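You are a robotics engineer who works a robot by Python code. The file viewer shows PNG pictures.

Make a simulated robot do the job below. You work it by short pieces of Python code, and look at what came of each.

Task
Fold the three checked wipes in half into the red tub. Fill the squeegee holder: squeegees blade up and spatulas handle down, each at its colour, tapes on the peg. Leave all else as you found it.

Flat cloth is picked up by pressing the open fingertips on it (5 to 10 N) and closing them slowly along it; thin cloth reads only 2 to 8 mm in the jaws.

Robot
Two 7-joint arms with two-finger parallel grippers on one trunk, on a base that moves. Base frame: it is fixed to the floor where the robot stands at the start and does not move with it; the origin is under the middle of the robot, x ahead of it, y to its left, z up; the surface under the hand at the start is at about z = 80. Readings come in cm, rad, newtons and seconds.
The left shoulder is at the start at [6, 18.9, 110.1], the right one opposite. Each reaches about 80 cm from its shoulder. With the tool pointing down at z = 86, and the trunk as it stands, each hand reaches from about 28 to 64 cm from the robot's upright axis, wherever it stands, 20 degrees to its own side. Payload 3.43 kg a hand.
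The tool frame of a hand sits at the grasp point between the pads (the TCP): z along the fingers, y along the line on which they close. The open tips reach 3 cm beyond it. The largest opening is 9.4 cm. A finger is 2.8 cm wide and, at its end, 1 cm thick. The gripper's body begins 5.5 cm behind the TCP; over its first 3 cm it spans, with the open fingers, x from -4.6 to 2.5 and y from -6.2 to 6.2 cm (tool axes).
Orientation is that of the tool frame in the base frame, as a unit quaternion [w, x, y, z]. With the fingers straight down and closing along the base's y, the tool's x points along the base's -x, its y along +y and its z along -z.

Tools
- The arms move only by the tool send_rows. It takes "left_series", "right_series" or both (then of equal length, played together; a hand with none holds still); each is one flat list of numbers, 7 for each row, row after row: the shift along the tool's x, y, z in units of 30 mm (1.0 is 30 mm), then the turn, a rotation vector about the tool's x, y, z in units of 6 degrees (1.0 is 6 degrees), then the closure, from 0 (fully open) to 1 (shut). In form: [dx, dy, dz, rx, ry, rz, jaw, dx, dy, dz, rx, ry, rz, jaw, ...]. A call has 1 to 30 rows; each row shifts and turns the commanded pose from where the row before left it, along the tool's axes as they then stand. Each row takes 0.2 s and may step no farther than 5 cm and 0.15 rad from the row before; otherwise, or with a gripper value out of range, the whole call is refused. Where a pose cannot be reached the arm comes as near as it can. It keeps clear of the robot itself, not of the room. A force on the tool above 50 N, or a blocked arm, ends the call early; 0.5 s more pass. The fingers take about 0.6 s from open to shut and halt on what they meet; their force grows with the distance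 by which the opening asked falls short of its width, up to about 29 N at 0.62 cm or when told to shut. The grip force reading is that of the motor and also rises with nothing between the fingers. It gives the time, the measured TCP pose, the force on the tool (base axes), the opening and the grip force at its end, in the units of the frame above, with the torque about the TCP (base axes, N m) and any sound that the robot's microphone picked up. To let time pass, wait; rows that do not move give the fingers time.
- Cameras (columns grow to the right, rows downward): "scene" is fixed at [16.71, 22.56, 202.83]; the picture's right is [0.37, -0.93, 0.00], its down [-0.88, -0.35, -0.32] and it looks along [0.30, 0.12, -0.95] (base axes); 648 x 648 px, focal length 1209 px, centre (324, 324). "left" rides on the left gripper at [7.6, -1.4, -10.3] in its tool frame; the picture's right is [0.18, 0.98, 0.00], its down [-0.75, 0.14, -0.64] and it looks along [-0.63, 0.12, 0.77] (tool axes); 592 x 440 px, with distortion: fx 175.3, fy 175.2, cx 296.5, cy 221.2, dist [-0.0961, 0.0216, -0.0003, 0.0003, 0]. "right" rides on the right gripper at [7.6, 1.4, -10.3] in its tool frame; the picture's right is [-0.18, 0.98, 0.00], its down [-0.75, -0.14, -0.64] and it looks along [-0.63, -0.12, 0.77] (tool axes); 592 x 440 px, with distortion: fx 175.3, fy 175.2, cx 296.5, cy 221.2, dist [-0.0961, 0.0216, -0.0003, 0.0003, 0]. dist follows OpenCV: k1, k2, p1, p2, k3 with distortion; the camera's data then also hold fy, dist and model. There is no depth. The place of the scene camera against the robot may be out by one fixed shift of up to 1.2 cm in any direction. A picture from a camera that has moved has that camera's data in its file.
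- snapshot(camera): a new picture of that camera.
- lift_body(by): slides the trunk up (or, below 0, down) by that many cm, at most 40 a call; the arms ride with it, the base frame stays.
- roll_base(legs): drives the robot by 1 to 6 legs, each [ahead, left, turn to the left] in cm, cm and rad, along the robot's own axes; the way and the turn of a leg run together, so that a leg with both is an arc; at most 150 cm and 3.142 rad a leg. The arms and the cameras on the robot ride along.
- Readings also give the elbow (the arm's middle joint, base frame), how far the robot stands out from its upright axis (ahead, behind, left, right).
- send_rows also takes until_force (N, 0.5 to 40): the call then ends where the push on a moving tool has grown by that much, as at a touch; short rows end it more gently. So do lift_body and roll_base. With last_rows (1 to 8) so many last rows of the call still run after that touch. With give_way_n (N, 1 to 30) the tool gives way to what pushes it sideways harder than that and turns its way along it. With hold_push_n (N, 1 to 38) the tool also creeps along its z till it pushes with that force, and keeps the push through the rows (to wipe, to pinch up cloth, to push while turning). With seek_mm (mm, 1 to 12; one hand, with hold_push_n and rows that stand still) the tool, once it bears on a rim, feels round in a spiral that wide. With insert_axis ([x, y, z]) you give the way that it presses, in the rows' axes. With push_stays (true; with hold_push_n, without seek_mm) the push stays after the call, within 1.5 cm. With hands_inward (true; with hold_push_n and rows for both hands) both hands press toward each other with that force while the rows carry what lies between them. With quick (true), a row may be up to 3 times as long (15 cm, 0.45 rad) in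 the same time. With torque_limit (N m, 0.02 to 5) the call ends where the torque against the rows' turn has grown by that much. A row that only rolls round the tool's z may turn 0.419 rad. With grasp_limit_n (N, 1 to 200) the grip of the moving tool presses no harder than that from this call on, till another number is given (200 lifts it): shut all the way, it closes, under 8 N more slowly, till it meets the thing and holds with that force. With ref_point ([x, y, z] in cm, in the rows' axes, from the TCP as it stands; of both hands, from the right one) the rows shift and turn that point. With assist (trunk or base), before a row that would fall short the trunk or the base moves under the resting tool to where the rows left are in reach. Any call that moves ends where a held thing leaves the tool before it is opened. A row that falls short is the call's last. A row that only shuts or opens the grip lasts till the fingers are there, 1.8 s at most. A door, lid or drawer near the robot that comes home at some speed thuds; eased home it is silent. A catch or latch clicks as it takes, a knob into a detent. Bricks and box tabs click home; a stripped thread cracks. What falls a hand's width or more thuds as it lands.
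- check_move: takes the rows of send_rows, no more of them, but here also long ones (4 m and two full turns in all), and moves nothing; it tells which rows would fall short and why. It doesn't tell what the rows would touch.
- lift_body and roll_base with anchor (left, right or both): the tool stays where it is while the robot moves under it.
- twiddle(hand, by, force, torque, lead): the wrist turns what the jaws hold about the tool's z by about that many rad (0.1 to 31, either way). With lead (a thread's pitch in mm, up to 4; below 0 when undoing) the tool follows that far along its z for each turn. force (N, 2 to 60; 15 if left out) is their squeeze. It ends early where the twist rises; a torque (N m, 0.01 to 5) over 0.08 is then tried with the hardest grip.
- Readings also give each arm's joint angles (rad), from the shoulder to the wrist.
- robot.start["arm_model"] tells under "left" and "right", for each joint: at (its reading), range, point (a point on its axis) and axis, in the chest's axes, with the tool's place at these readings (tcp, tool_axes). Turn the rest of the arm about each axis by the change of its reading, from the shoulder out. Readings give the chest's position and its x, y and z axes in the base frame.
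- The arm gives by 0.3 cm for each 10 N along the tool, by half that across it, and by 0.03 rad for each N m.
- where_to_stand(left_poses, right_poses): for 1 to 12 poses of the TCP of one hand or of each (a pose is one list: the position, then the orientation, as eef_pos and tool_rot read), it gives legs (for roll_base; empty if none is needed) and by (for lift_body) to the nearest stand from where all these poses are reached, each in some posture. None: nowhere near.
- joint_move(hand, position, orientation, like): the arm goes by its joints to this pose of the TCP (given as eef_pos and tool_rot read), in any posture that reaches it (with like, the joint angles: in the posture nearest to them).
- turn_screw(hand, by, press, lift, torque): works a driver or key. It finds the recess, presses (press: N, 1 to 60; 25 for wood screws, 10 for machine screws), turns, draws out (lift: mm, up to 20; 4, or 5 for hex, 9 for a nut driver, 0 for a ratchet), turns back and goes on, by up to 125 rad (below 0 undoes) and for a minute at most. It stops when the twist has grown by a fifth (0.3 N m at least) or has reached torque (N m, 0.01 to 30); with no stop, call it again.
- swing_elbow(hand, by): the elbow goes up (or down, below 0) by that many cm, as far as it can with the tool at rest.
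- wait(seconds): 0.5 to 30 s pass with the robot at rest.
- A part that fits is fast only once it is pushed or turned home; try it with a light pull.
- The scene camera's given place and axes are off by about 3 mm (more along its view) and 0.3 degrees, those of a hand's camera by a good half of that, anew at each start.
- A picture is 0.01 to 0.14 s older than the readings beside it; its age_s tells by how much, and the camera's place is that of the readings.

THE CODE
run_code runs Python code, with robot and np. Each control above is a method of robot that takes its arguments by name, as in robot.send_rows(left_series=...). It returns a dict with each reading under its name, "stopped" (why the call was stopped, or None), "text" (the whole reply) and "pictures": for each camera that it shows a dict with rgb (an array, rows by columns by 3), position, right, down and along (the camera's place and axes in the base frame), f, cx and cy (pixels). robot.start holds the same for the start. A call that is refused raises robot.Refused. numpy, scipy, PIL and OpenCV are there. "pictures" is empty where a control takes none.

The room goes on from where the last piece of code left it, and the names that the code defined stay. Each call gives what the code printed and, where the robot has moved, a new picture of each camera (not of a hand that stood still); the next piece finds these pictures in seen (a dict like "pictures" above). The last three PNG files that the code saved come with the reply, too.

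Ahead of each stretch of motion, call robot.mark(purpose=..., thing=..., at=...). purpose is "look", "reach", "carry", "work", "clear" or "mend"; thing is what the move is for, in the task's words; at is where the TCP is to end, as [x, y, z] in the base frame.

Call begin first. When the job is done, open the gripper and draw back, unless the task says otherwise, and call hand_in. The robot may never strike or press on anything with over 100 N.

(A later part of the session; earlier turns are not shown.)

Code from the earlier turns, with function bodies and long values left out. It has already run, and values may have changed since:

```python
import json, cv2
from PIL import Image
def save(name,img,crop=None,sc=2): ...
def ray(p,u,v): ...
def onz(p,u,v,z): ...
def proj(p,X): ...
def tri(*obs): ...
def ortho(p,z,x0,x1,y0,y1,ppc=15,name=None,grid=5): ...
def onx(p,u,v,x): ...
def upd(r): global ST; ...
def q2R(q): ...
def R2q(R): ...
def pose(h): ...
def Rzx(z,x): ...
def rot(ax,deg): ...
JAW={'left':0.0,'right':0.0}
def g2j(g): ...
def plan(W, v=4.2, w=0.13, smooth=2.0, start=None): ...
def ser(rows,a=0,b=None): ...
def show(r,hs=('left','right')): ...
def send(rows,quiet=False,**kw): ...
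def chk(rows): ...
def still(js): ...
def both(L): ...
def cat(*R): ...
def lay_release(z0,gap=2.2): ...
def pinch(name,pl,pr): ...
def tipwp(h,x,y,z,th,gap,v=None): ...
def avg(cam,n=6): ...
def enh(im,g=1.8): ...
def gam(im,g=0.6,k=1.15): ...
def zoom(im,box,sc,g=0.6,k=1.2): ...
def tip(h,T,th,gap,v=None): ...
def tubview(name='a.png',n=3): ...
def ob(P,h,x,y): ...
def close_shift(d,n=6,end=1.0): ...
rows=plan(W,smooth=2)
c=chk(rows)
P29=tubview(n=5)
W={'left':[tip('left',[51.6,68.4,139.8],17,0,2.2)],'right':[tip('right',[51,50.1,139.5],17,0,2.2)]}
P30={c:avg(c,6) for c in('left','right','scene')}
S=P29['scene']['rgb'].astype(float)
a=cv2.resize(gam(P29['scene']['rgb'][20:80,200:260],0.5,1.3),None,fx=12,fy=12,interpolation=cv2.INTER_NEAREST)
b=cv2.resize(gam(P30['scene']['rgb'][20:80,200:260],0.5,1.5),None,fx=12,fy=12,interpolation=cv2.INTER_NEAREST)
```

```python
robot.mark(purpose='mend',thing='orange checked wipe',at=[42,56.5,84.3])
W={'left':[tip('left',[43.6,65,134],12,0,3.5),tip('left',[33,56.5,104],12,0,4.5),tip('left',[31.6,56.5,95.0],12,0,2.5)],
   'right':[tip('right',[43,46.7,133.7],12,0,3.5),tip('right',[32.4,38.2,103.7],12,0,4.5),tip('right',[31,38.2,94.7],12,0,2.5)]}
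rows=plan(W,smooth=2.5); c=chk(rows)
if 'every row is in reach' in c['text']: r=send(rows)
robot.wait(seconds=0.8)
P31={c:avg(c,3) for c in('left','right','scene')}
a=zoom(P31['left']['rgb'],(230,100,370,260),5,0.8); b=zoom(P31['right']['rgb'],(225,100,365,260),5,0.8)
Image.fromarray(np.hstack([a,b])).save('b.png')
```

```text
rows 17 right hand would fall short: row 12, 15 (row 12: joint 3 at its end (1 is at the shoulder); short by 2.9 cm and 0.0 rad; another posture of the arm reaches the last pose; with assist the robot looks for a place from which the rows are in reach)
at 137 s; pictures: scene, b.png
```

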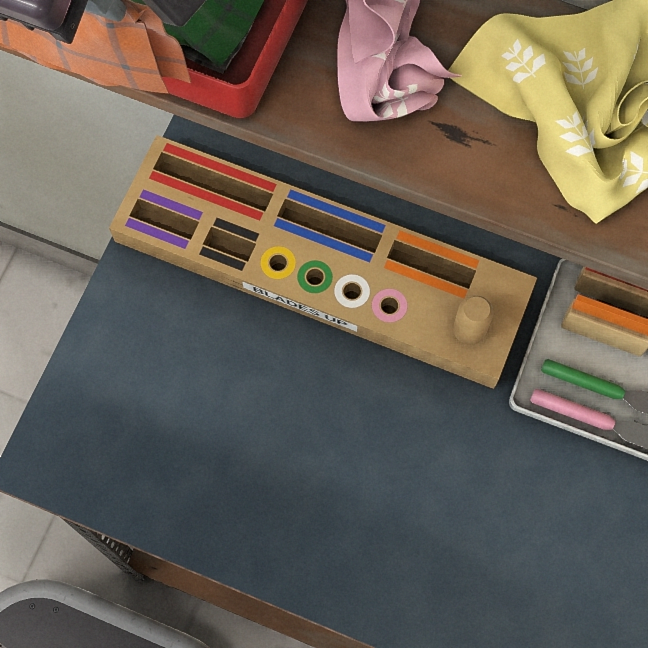

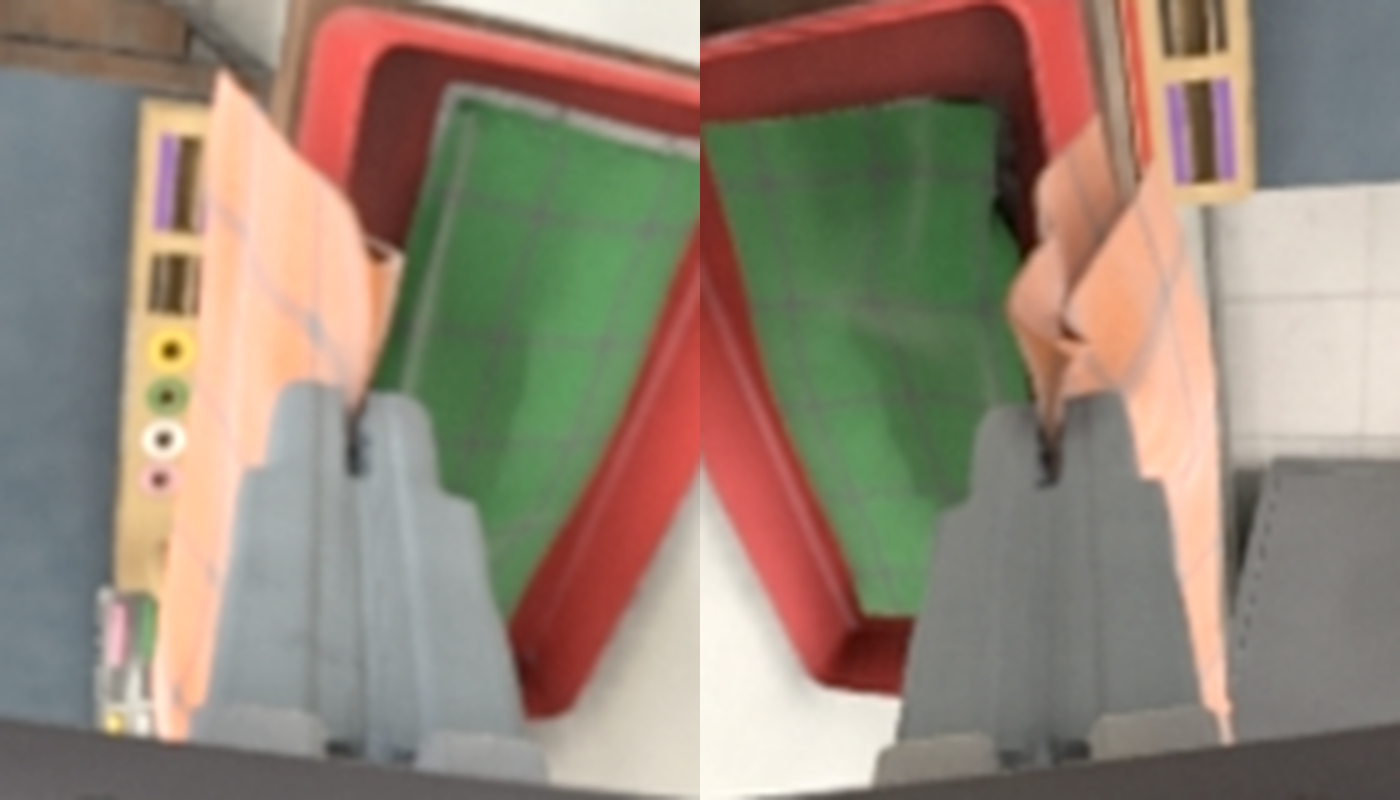

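```python
W={'left':[tip('left',[43.6,65,134],11,0,3.5),tip('left',[38.6,56.5,104],10,0,4.5),tip('left',[36.6,56.5,95.0],10,0,2.5)],
   'right':[tip('right',[43,46.7,133.7],11,0,3.5),tip('right',[38,38.2,103.7],10,0,4.5),tip('right',[36,38.2,94.7],10,0,2.5)]}
rows=plan(W,smooth=2.5); c=chk(rows)
if 'every row is in reach' in c['text']:
    r=send(rows)
    robot.wait(seconds=0.6)
    P31={c:avg(c,3) for c in('left','right','scene')}
    a=zoom(P31['left']['rgb'],(230,100,370,260),5,0.8); b=zoom(P31['right']['rgb'],(225,100,365,260),5,0.8)
    Image.fromarray(np.hstack([a,b])).save('b.png')
```

```text
rows 17 right hand would fall short: row 15 (row 15: joint 3 at its end (1 is at the shoulder); short by 1.0 cm and 0.0 rad; another posture of the arm reaches the last pose; with assist the robot looks for a place from which the rows are in reach)
at 137 s; pictures: scene
```

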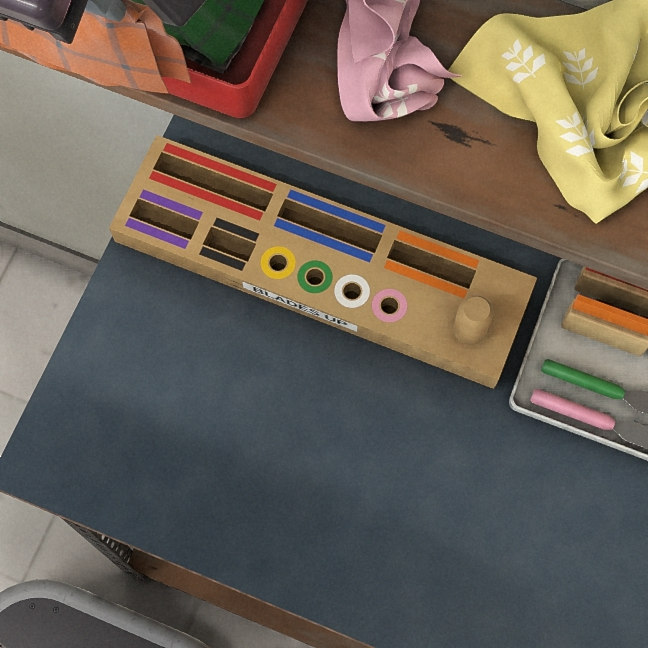

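```python
W={'left':[tip('left',[43.6,65,134],10,0,3.5),tip('left',[40.6,56.5,104],7,0,4.5),tip('left',[38.6,56.5,95.0],7,0,2.5)],
   'right':[tip('right',[43,46.7,133.7],10,0,3.5),tip('right',[40,38.2,103.7],7,0,4.5),tip('right',[38,38.2,94.7],7,0,2.5)]}
rows=plan(W,smooth=2.5); c=chk(rows)
if 'every row is in reach' in c['text']:
    r=send(rows)
    robot.wait(seconds=0.6)
    P31={c:avg(c,3) for c in('left','right','scene')}
    a=zoom(P31['left']['rgb'],(230,100,370,260),5,0.8); b=zoom(P31['right']['rgb'],(225,100,365,260),5,0.8)
    Image.fromarray(np.hstack([a,b])).save('b.png')
```

```text
rows 17 every row is in reach
t 141.1 stopped: None | base [0.11, 55.44, -0.014] chest z 141.45
  left [38.23, 56.41, 98.1] z [ 0.12  0.   -0.99] y [0.99 0.01 0.12] F [0.3, -0.1, -0.5] gap 0.22 gf 5.7 elbow [28.22, 60.9, 144.4] q [-0.536, 0.798, 1.082, 1.068, -0.614, 0.11, -0.412]
  right [37.94, 38.25, 97.61] z [ 0.13  0.01 -0.99] y [-0.99 -0.   -0.13] F [-0.2, 0.1, 0.6] gap 0.24 gf 28.6 elbow [28.0, 37.8, 144.41] q [-0.073, 0.616, 1.407, 0.981, -0.394, 0.009, -1.117]
  > left joints allow a turn about the tool's z of: [4.712, -3.84]
  > right joints allow a turn about the tool's z of: [4.363, -4.363]
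at 142 s; pictures: scene, right, left, b.png
```

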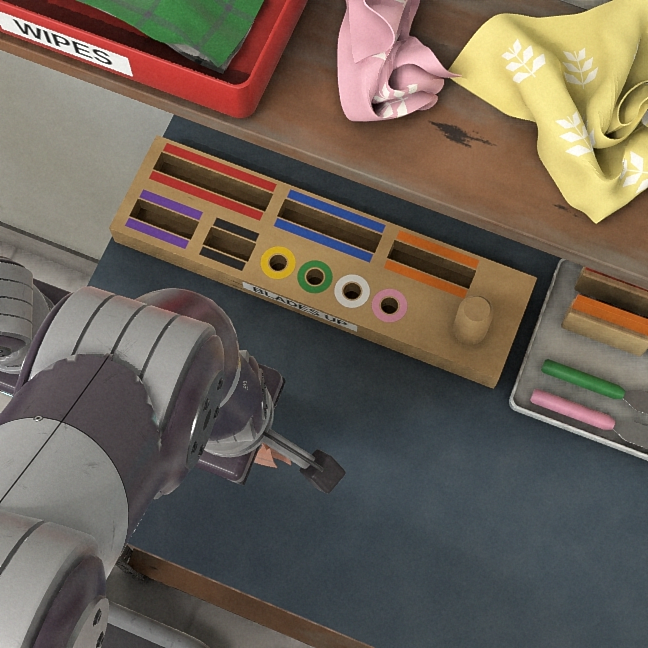

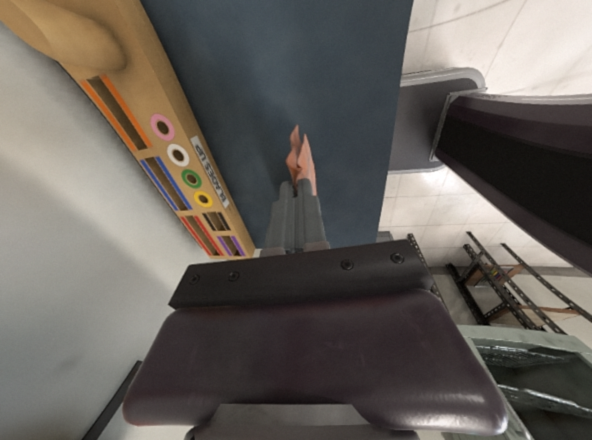

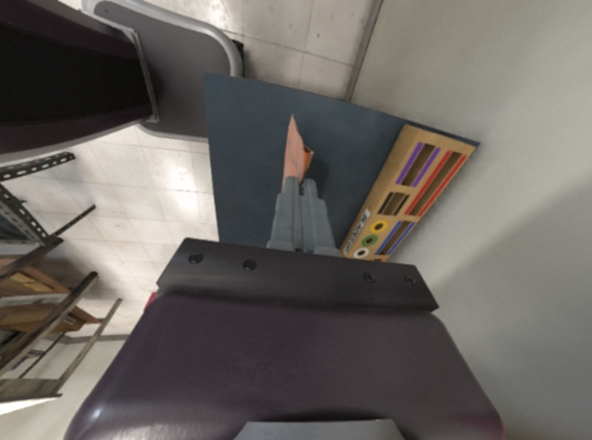

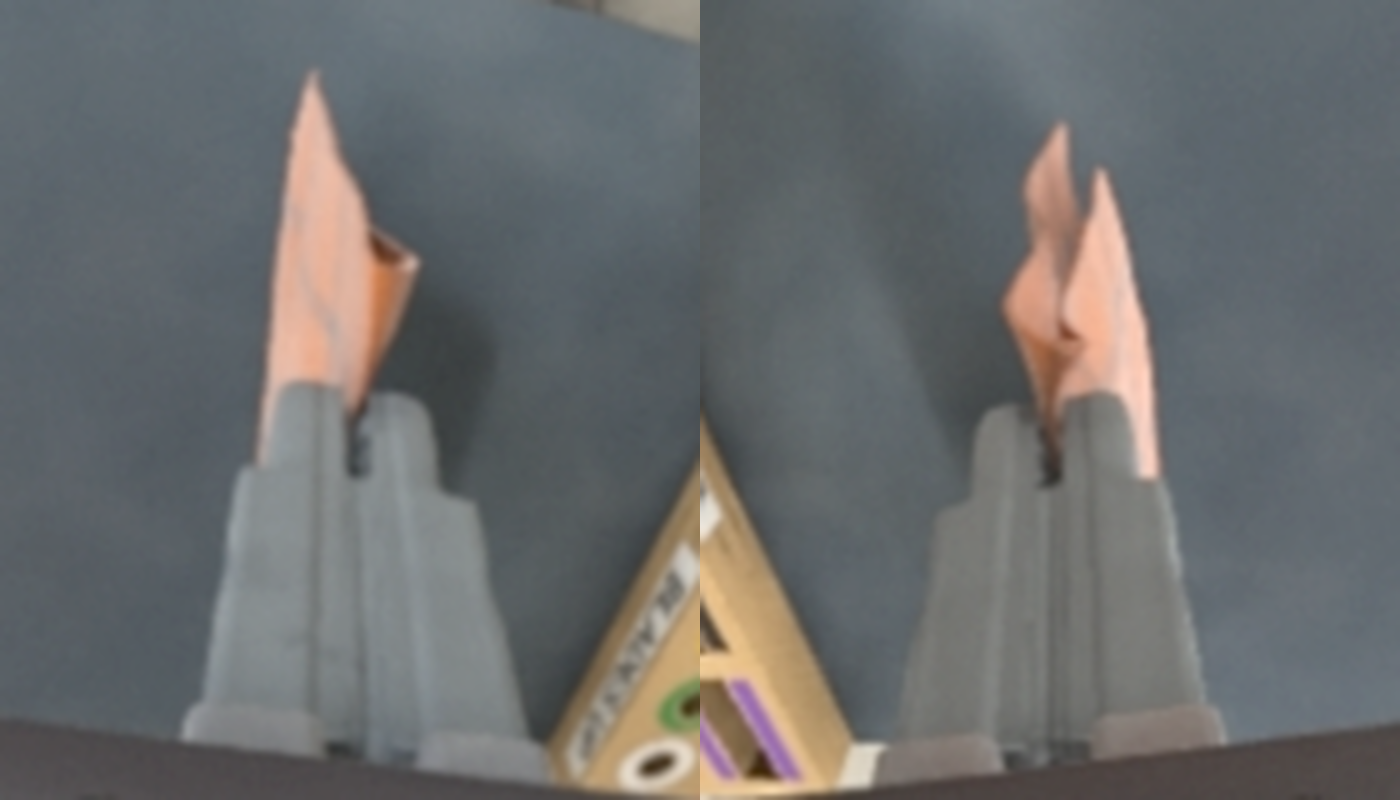

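```python
W={'left':[tip('left',[39.3,56.5,92.6],9,0,1.3),tip('left',[40.2,55.6,90.2],11,0,1.1),tip('left',[45.0,55.6,86],11,0,1.3)],
   'right':[tip('right',[38.8,38.2,92.6],9,0,1.3),tip('right',[40.0,37.3,90.5],11,0,1.1),tip('right',[45.0,37.3,86],11,0,1.3)]}
rows=plan(W,smooth=1.5); c=chk(rows)
if 'every row is in reach' in c['text']: r=send(rows)
def benchview(name='a.png',n=3):
    l=avg('left',n);rr=avg('right',n)
    a=ortho(l,80.7,33,55,45,65,32,None,grid=2);b=ortho(rr,80.4,33,55,30,50,32,None,grid=2)
    Image.fromarray(gam(np.hstack([a,b]),0.8)).save(name); return {'left':l,'right':rr}
P32=benchview()
```

```text
rows 12 every row is in reach
t 144.7 stopped: None | base [0.11, 55.44, -0.014] chest z 141.42
  left [44.44, 55.58, 88.88] z [ 0.19 -0.   -0.98] y [ 0.98 -0.    0.19] F [0.2, -0.2, -0.5] gap 0.22 gf 5.8 elbow [30.2, 61.2, 133.9] q [-0.489, 1.332, 0.796, 0.709, -0.606, 0.161, -0.482]
  right [44.45, 37.32, 88.96] z [ 0.19 -0.01 -0.98] y [-0.98  0.   -0.19] F [-0.1, 0.1, 0.8] gap 0.24 gf 28.9 elbow [31.09, 37.19, 134.9] q [-0.044, 1.185, 1.056, 0.679, -0.394, 0.031, -1.141]
  > left joints allow a turn about the tool's z of: [4.014, -3.84]
  > right joints allow a turn about the tool's z of: [4.538, -4.189]
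at 145 s; pictures: scene, right, left, a.png
```

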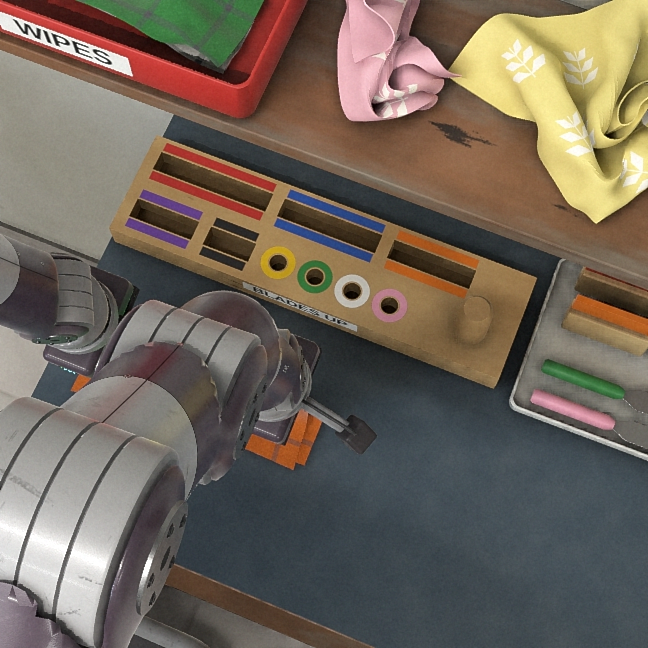

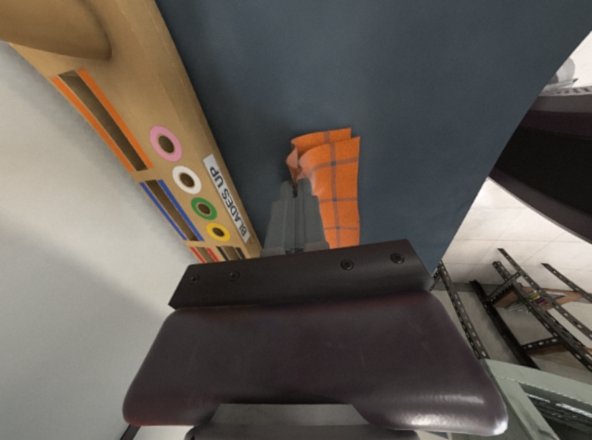

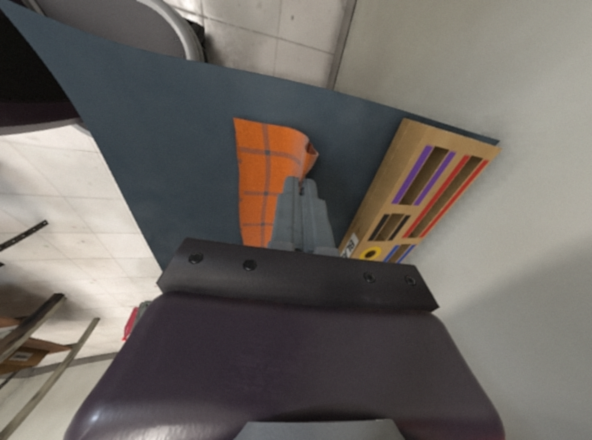

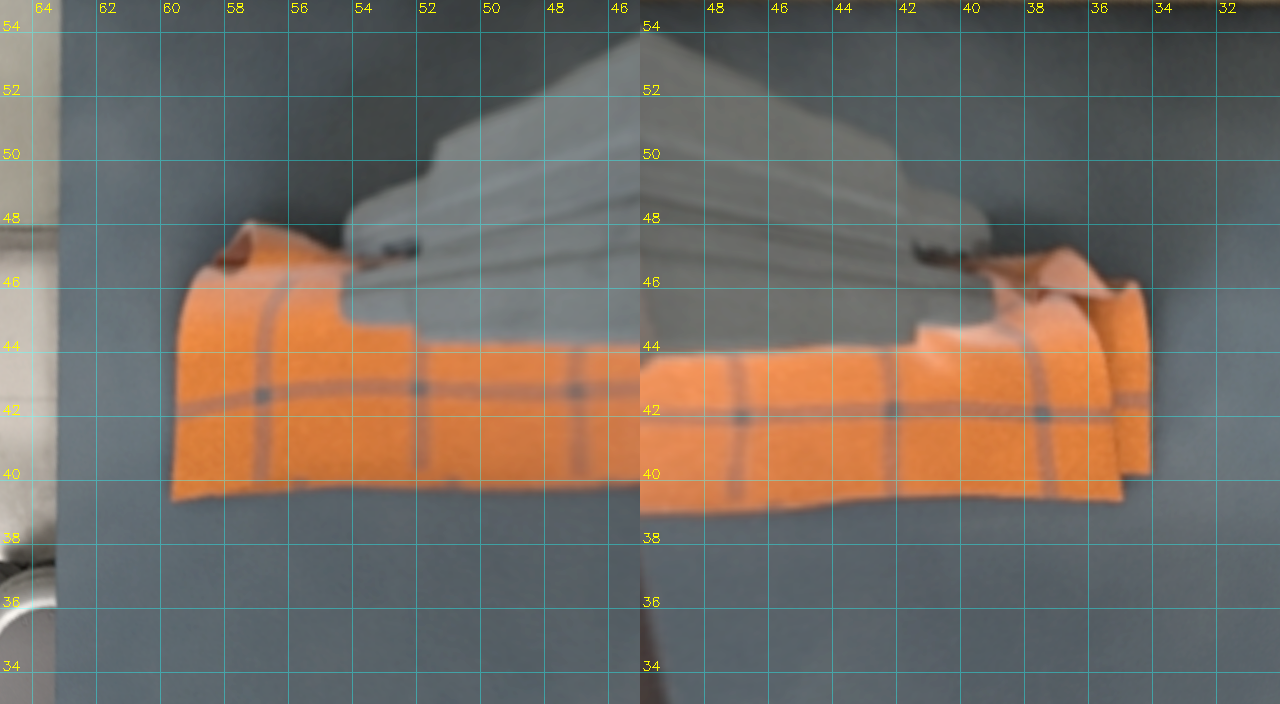

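```python
W={'left':[tip('left',[49.2,55.6,81.9],9,0,1.3)],'right':[tip('right',[49.6,37.3,81.6],9,0,1.3)]}
r=send(plan(W,smooth=1.5),quiet=True)
def release(W,gap=2.2):
    j=g2j(gap); o={h:still([j]*3) for h in W}
    for h in W: JAW[h]=j
    return cat(o,plan(W))
r=send(release({'left':[tip('left',[49.4,55.6,85],8,2.2,2),tip('left',[46,56,92],6,2.6,3)],'right':[tip('right',[49.8,37.3,84.7],8,2.2,2),tip('right',[45.5,37.7,91.7],6,2.6,3)]}))
P33=benchview()
```

```text
t 149.2 stopped: None | base [0.11, 55.44, -0.014] chest z 141.42
  left [45.63, 56.02, 95.03] z [ 0.1   0.   -0.99] y [0.99 0.   0.1 ] F [0.4, -0.1, -0.4] gap 2.53 gf 0.1 elbow [33.4, 60.81, 140.59] q [-0.449, 1.236, 0.508, 1.114, -0.264, 0.195, -0.855]
  right [45.26, 37.66, 94.67] z [ 0.11 -0.   -0.99] y [-0.99  0.   -0.11] F [0.1, 0.2, 1.0] gap 2.54 gf 0.1 elbow [35.97, 37.49, 141.6] q [-0.047, 1.192, 0.525, 1.299, -0.25, 0.017, -1.283]
  > left joints allow a turn about the tool's z of: [2.269, -4.014]
  > right joints allow a turn about the tool's z of: [4.363, -4.189]
at 149 s; pictures: scene, right, left, a.png
```

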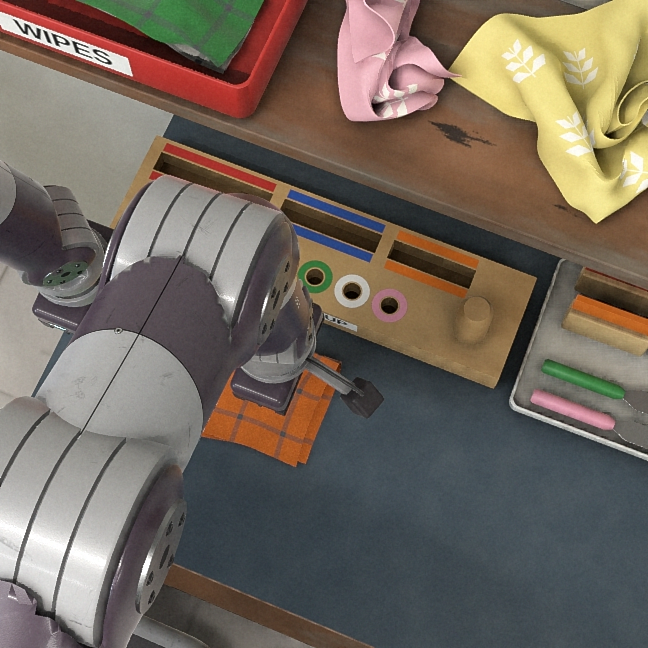

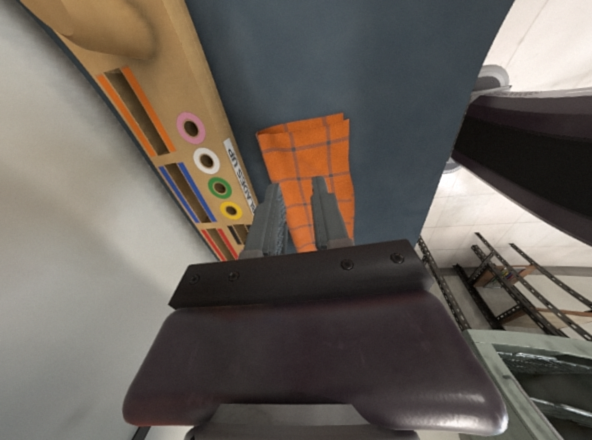

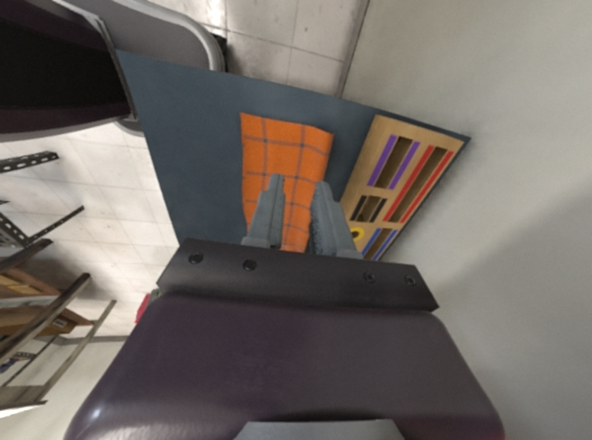

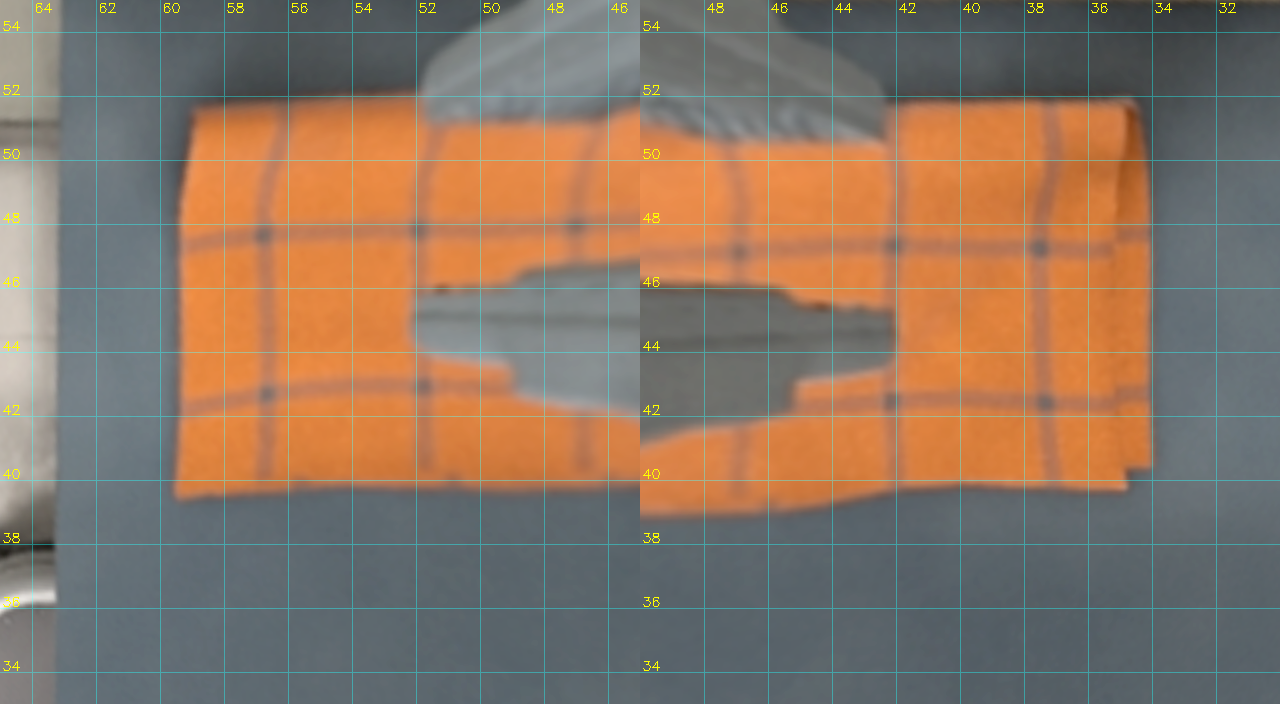

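```python
SG=avg('scene',4)
robot.mark(purpose='mend',thing='green checked wipe',at=[60.2,68.5,125.8])
W={'left':[tip('left',[43.6,59,104],6,3.0,4.4),tip('left',[45.6,66,130],9,3.0,4.6),tip('left',[54.6,68.5,131],10,3.0,3.5),tip('left',[60.4,68.5,128.5],9,3.0,2.2)],
   'right':[tip('right',[43,40.5,103.7],6,3.0,4.4),tip('right',[45,47.5,129.7],9,3.0,4.6),tip('right',[54,49.8,130.7],10,3.0,3.5),tip('right',[59.2,49.8,128.5],9,3.0,2.2)]}
rows=plan(W,smooth=2); c=chk(rows)
if 'every row is in reach' in c['text']: r=send(rows)
P34=tubview()
Image.fromarray(zoom(SG['rgb'],(110,0,290,100),7)).save('c.png')
```

```text
rows 17 every row is in reach
t 153.8 stopped: None | base [0.12, 55.44, -0.014] chest z 141.43
  left [59.85, 68.38, 131.55] z [ 0.16 -0.   -0.99] y [ 0.99 -0.    0.16] F [0.4, -0.1, -0.4] gap 2.83 gf 0.1 elbow [30.91, 71.31, 161.41] q [-0.105, 0.707, 0.143, 1.203, -0.019, 0.93, -1.449]
  right [58.77, 50.05, 131.38] z [ 0.15 -0.01 -0.99] y [-0.99 -0.   -0.15] F [-0.1, 0.0, 0.9] gap 2.85 gf 0.1 elbow [30.4, 43.21, 160.59] q [-0.284, 0.761, 0.106, 1.161, -0.059, 0.967, -1.267]
  > left joints allow a turn about the tool's z of: [1.571, -4.363]
  > right joints allow a turn about the tool's z of: [4.189, -1.745]
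at 154 s; pictures: scene, right, left, a.png, c.png
```

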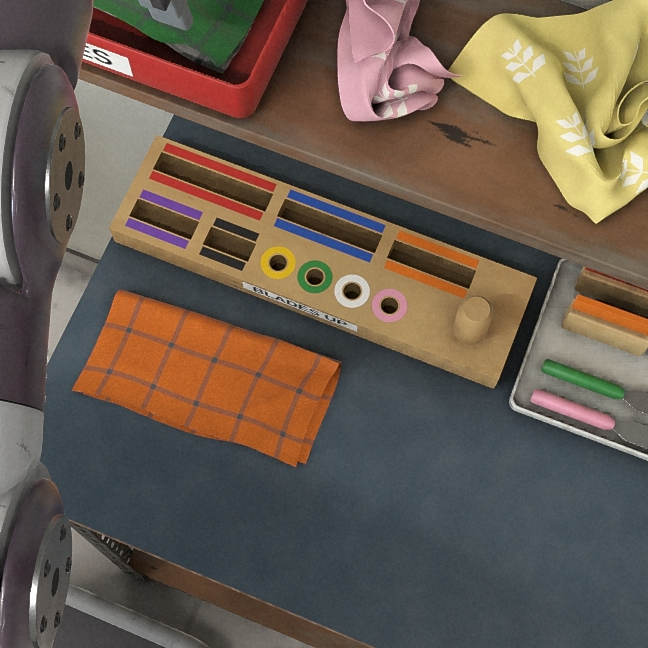

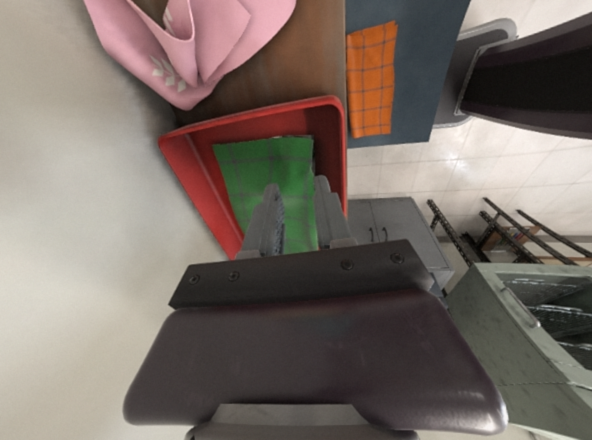

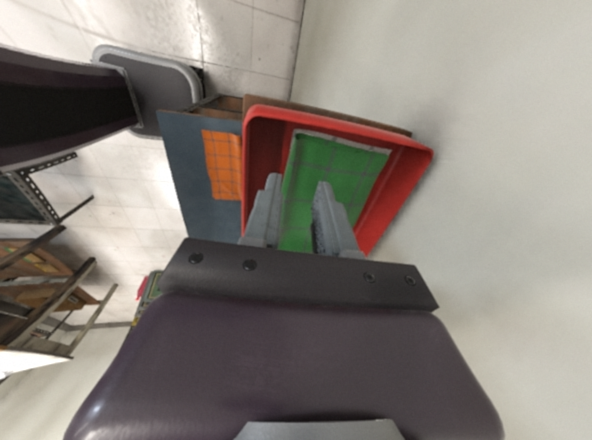

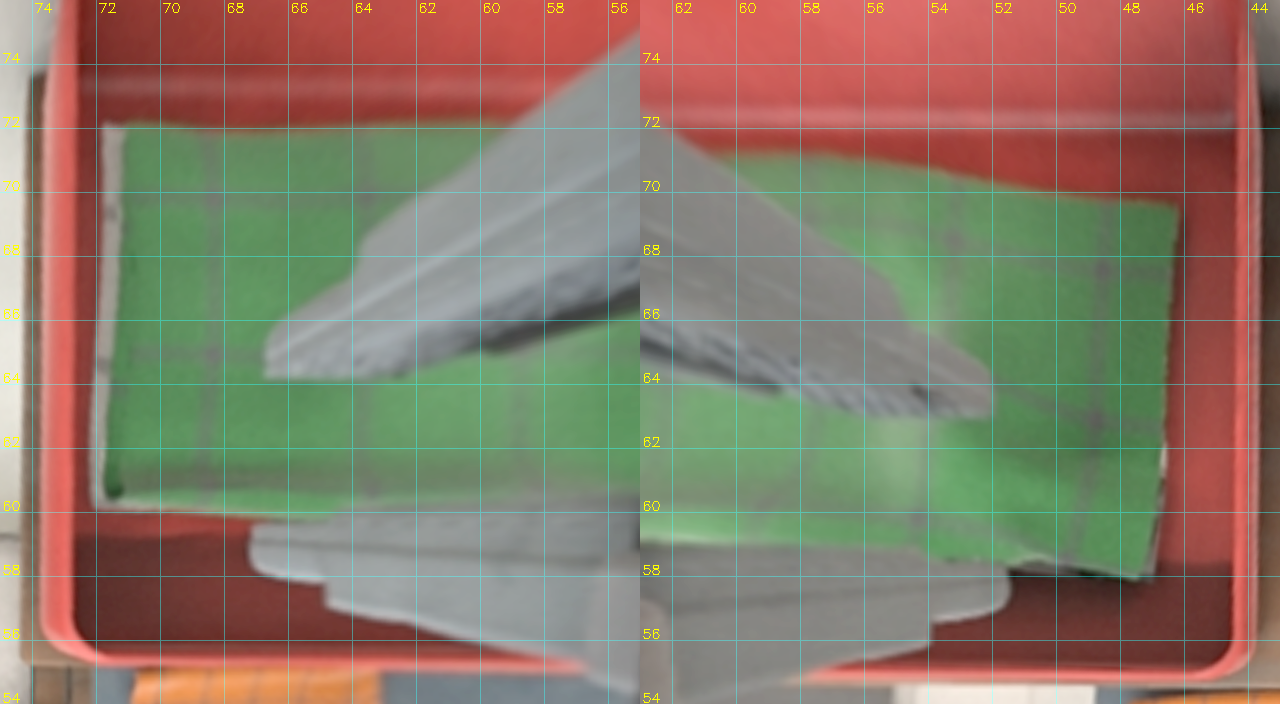

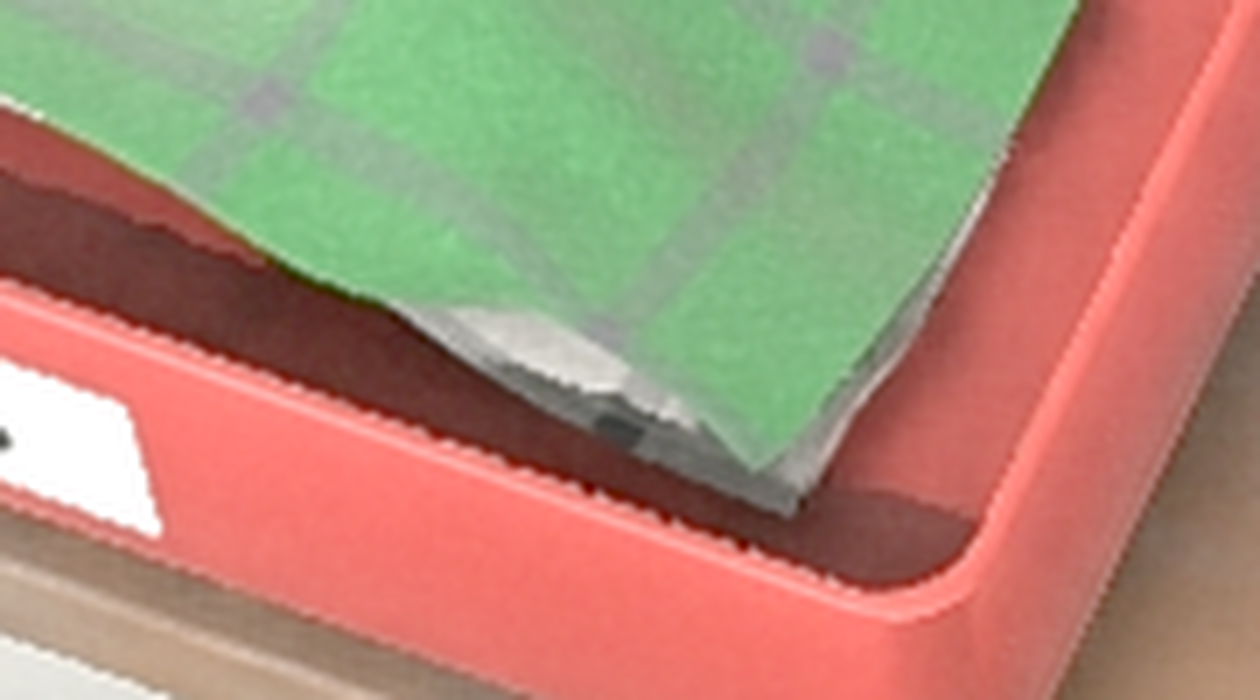

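```python
print(tri(ob(P34,'right',58.65,49.4),(SG,110+605/7,330/7)))
print(tri(ob(P34,'right',59.8,54.35),(SG,110+265/7,103/7)))
print(tri(ob(P34,'right',62.85,48.75),(SG,110+827/7,50/7)))
a=zoom(P34['left']['rgb'],(265,115,355,185),8); b=zoom(P34['right']['rgb'],(245,120,335,190),8)
Image.fromarray(np.hstack([a,b])).save('b.png')
```

```text
(array([ 58.51,  49.2 , 123.63]), [0.17, 0.17])
(array([ 59.63,  53.77, 123.73]), [0.13, 0.13])
(array([ 62.19,  48.22, 124.37]), [0.06, 0.06])
at 154 s; pictures: b.png
```

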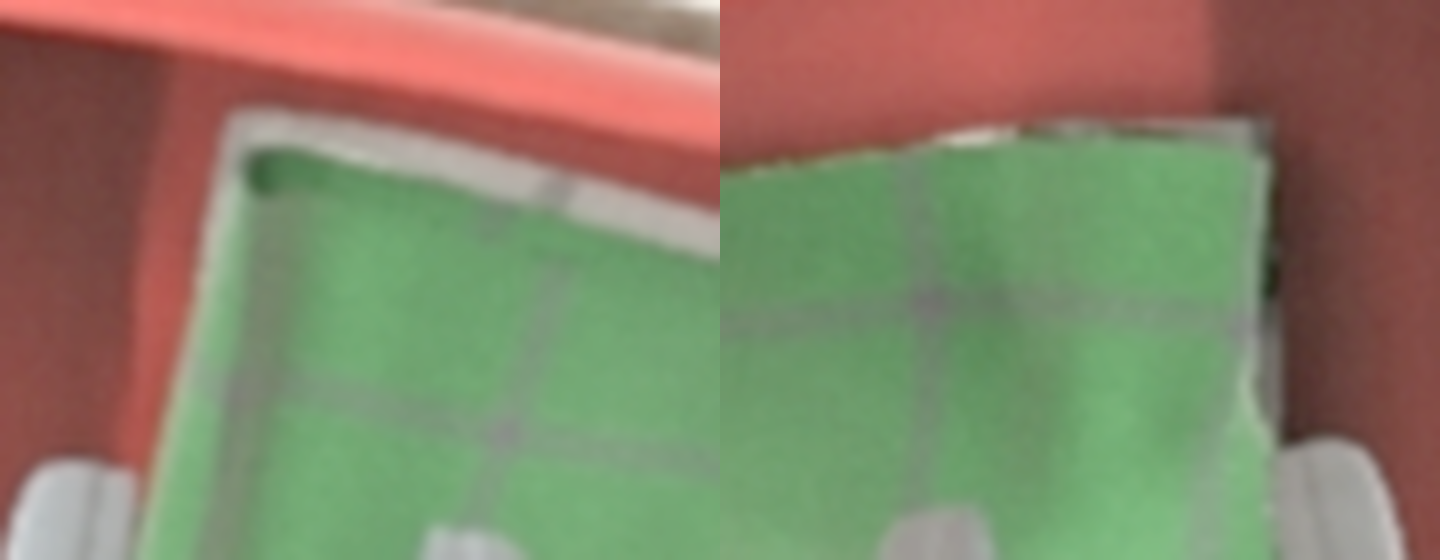

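```python
W={'left':[tip('left',[60.5,68.5,126],8,2.6,1.5),tip('left',[60.5,68.5,122.85],7,2.6,1.0)],
   'right':[tip('right',[59.0,50.0,126],7,2.4,1.5),tip('right',[59.0,50.0,122.6],6,2.4,1.0)]}
rows=plan(W,smooth=1); c=chk(rows)
if 'every row is in reach' in c['text']:
    r=send(rows,until_force=6)
    if not r['stopped']:
        r=send(close_shift({'left':[0.6,0,0],'right':[0.6,0,0]},n=5))
        if 0.12<min(r['left_finger_gap'],r['right_finger_gap']) and max(r['left_finger_gap'],r['right_finger_gap'])<0.36:
            W={'left':[tip('left',[63,68.5,127.5],12,0,1.3)],'right':[tip('right',[61.7,50.0,127.3],12,0,1.3)]}
            r=send(plan(W,smooth=1.5))
P35=tubview()
```

```text
rows 7 every row is in reach
t 156.7 stopped: None | base [0.11, 55.44, -0.014] chest z 141.43
  left [60.29, 68.42, 125.75] z [ 0.12  0.   -0.99] y [ 0.99 -0.    0.12] F [0.5, -0.2, -0.2] gap 2.53 gf 0.1 elbow [33.08, 71.08, 158.08] q [-0.103, 0.817, 0.175, 1.157, -0.021, 0.874, -1.447]
  right [58.7, 49.96, 125.57] z [ 0.11 -0.01 -0.99] y [-0.99  0.   -0.11] F [-0.2, 0.0, 0.9] gap 2.54 gf 0.1 elbow [32.19, 43.51, 157.69] q [-0.278, 0.85, 0.147, 1.14, -0.044, 0.901, -1.278]
  > left joints allow a turn about the tool's z of: [1.571, -4.363]
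  > right joints allow a turn about the tool's z of: [4.189, -1.745]
t 158.1 stopped: None | base [0.11, 55.44, -0.014] chest z 141.44
  left [60.86, 68.41, 126.0] z [ 0.13  0.   -0.99] y [ 0.99 -0.    0.13] F [0.4, -0.4, 3.2] gap 0.22 gf 29.0 elbow [33.29, 71.07, 157.79] q [-0.103, 0.834, 0.162, 1.129, -0.024, 0.888, -1.445]
  right [59.28, 50.02, 125.52] z [ 0.1  -0.01 -0.99] y [-0.99  0.   -0.1 ] F [-0.3, 0.0, 1.0] gap 0.21 gf 12.4 elbow [32.71, 43.61, 157.0] q [-0.276, 0.883, 0.129, 1.098, -0.042, 0.929, -1.283]
  > left joints allow a turn about the tool's z of: [1.571, -4.363]
  > right joints allow a turn about the tool's z of: [4.189, -1.745]
t 159.8 stopped: None | base [0.11, 55.44, -0.014] chest z 141.43
  left [62.3, 68.55, 130.21] z [ 0.21 -0.01 -0.98] y [ 0.98 -0.    0.21] F [0.5, -0.2, -0.5] gap 0.21 gf 29.0 elbow [32.21, 71.4, 159.7] q [-0.096, 0.777, 0.14, 1.129, -0.024, 0.887, -1.452]
  right [61.12, 49.93, 130.31] z [ 0.21  0.01 -0.98] y [-0.98  0.   -0.21] F [0.0, 0.1, 0.8] gap 0.21 gf 12.4 elbow [31.5, 43.21, 159.21] q [-0.271, 0.815, 0.106, 1.101, -0.061, 0.915, -1.278]
  > left joints allow a turn about the tool's z of: [1.571, -4.363]
  > right joints allow a turn about the tool's z of: [4.189, -1.745]
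at 160 s; pictures: scene, right, left, a.png
```

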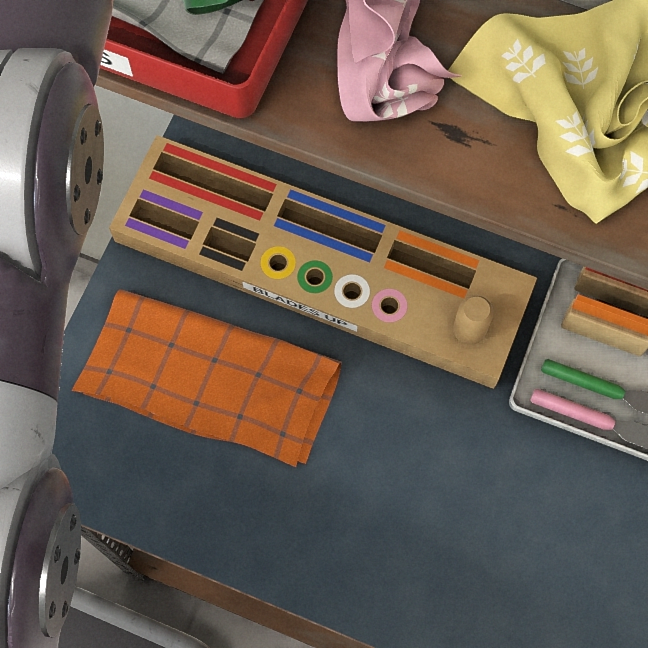

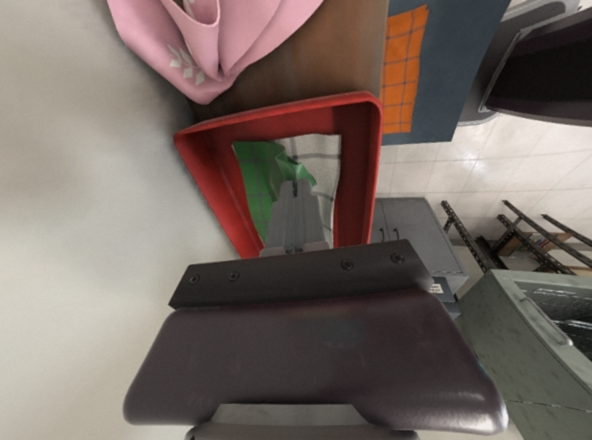

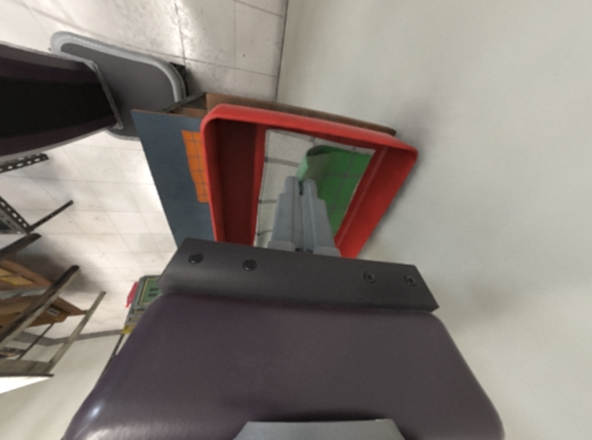

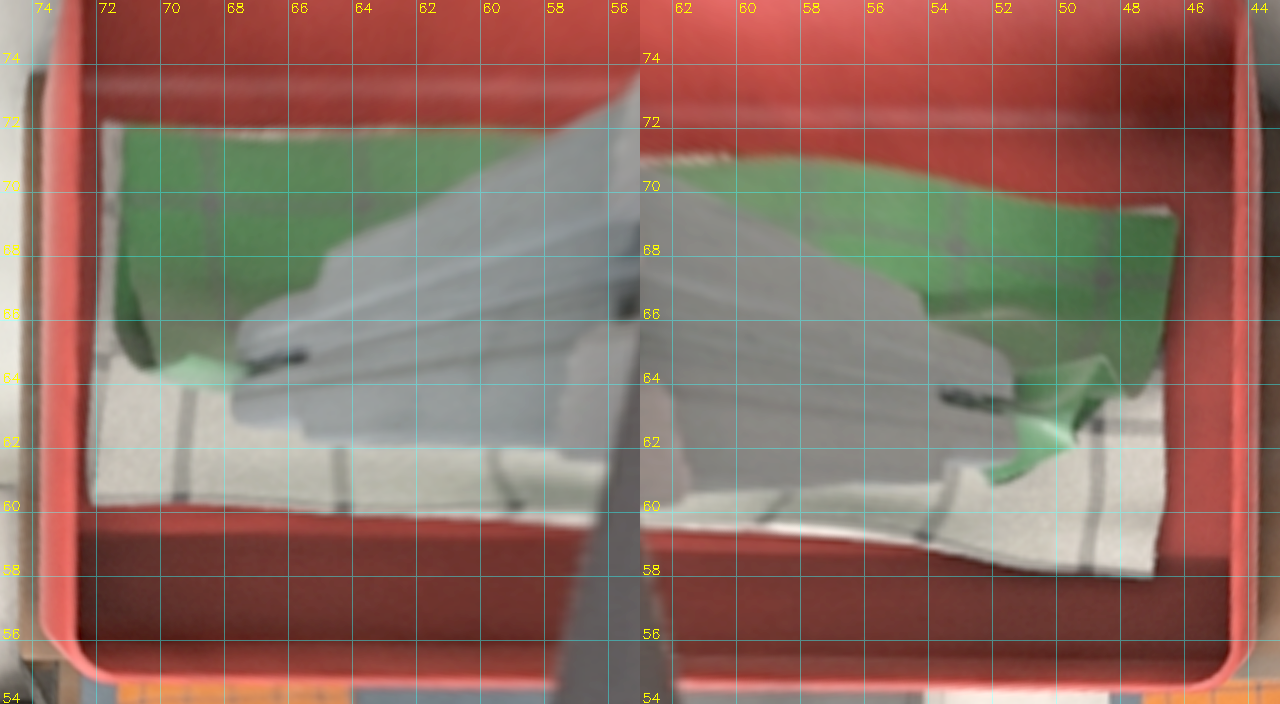

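```python
W={'left':[tip('left',[66.5,68.5,133],22,0,1.6),tip('left',[64,68.5,137],24,0,2),tip('left',[58.6,68.4,136.8],20,0,2)],
   'right':[tip('right',[65.5,50.0,132.8],22,0,1.6),tip('right',[63.3,50.0,136.7],24,0,2),tip('right',[58,50.0,136.5],20,0,2)]}
rows=plan(W,smooth=2); c=chk(rows)
if 'every row is in reach' in c['text']: r=send(rows)
robot.wait(seconds=0.6)
P36={c:avg(c,3) for c in('left','right','scene')}
a=zoom(P36['left']['rgb'],(230,100,370,260),5,0.7); b=zoom(P36['right']['rgb'],(225,100,365,260),5,0.7)
Image.fromarray(np.hstack([a,b])).save('b.png')
Image.fromarray(zoom(P36['scene']['rgb'],(60,0,290,100),6)).save('c.png')
```

```text
rows 11 every row is in reach
t 163.2 stopped: None | base [0.11, 55.44, -0.014] chest z 141.43
  left [57.55, 68.38, 139.67] z [ 0.34 -0.   -0.94] y [0.94 0.01 0.34] F [0.5, -0.1, -0.7] gap 0.21 gf 28.4 elbow [24.4, 71.81, 167.31] q [-0.122, 0.408, 0.183, 1.412, -0.066, 0.789, -1.395]
  right [56.94, 50.01, 139.27] z [ 0.34  0.   -0.94] y [-0.94 -0.   -0.34] F [0.0, -0.1, 1.0] gap 0.21 gf 12.8 elbow [24.59, 42.2, 166.41] q [-0.314, 0.475, 0.15, 1.361, -0.143, 0.819, -1.189]
  > left joints allow a turn about the tool's z of: [1.571, -4.363]
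  > right joints allow a turn about the tool's z of: [4.189, -1.745]
at 164 s; pictures: scene, right, left, b.png, c.png
```

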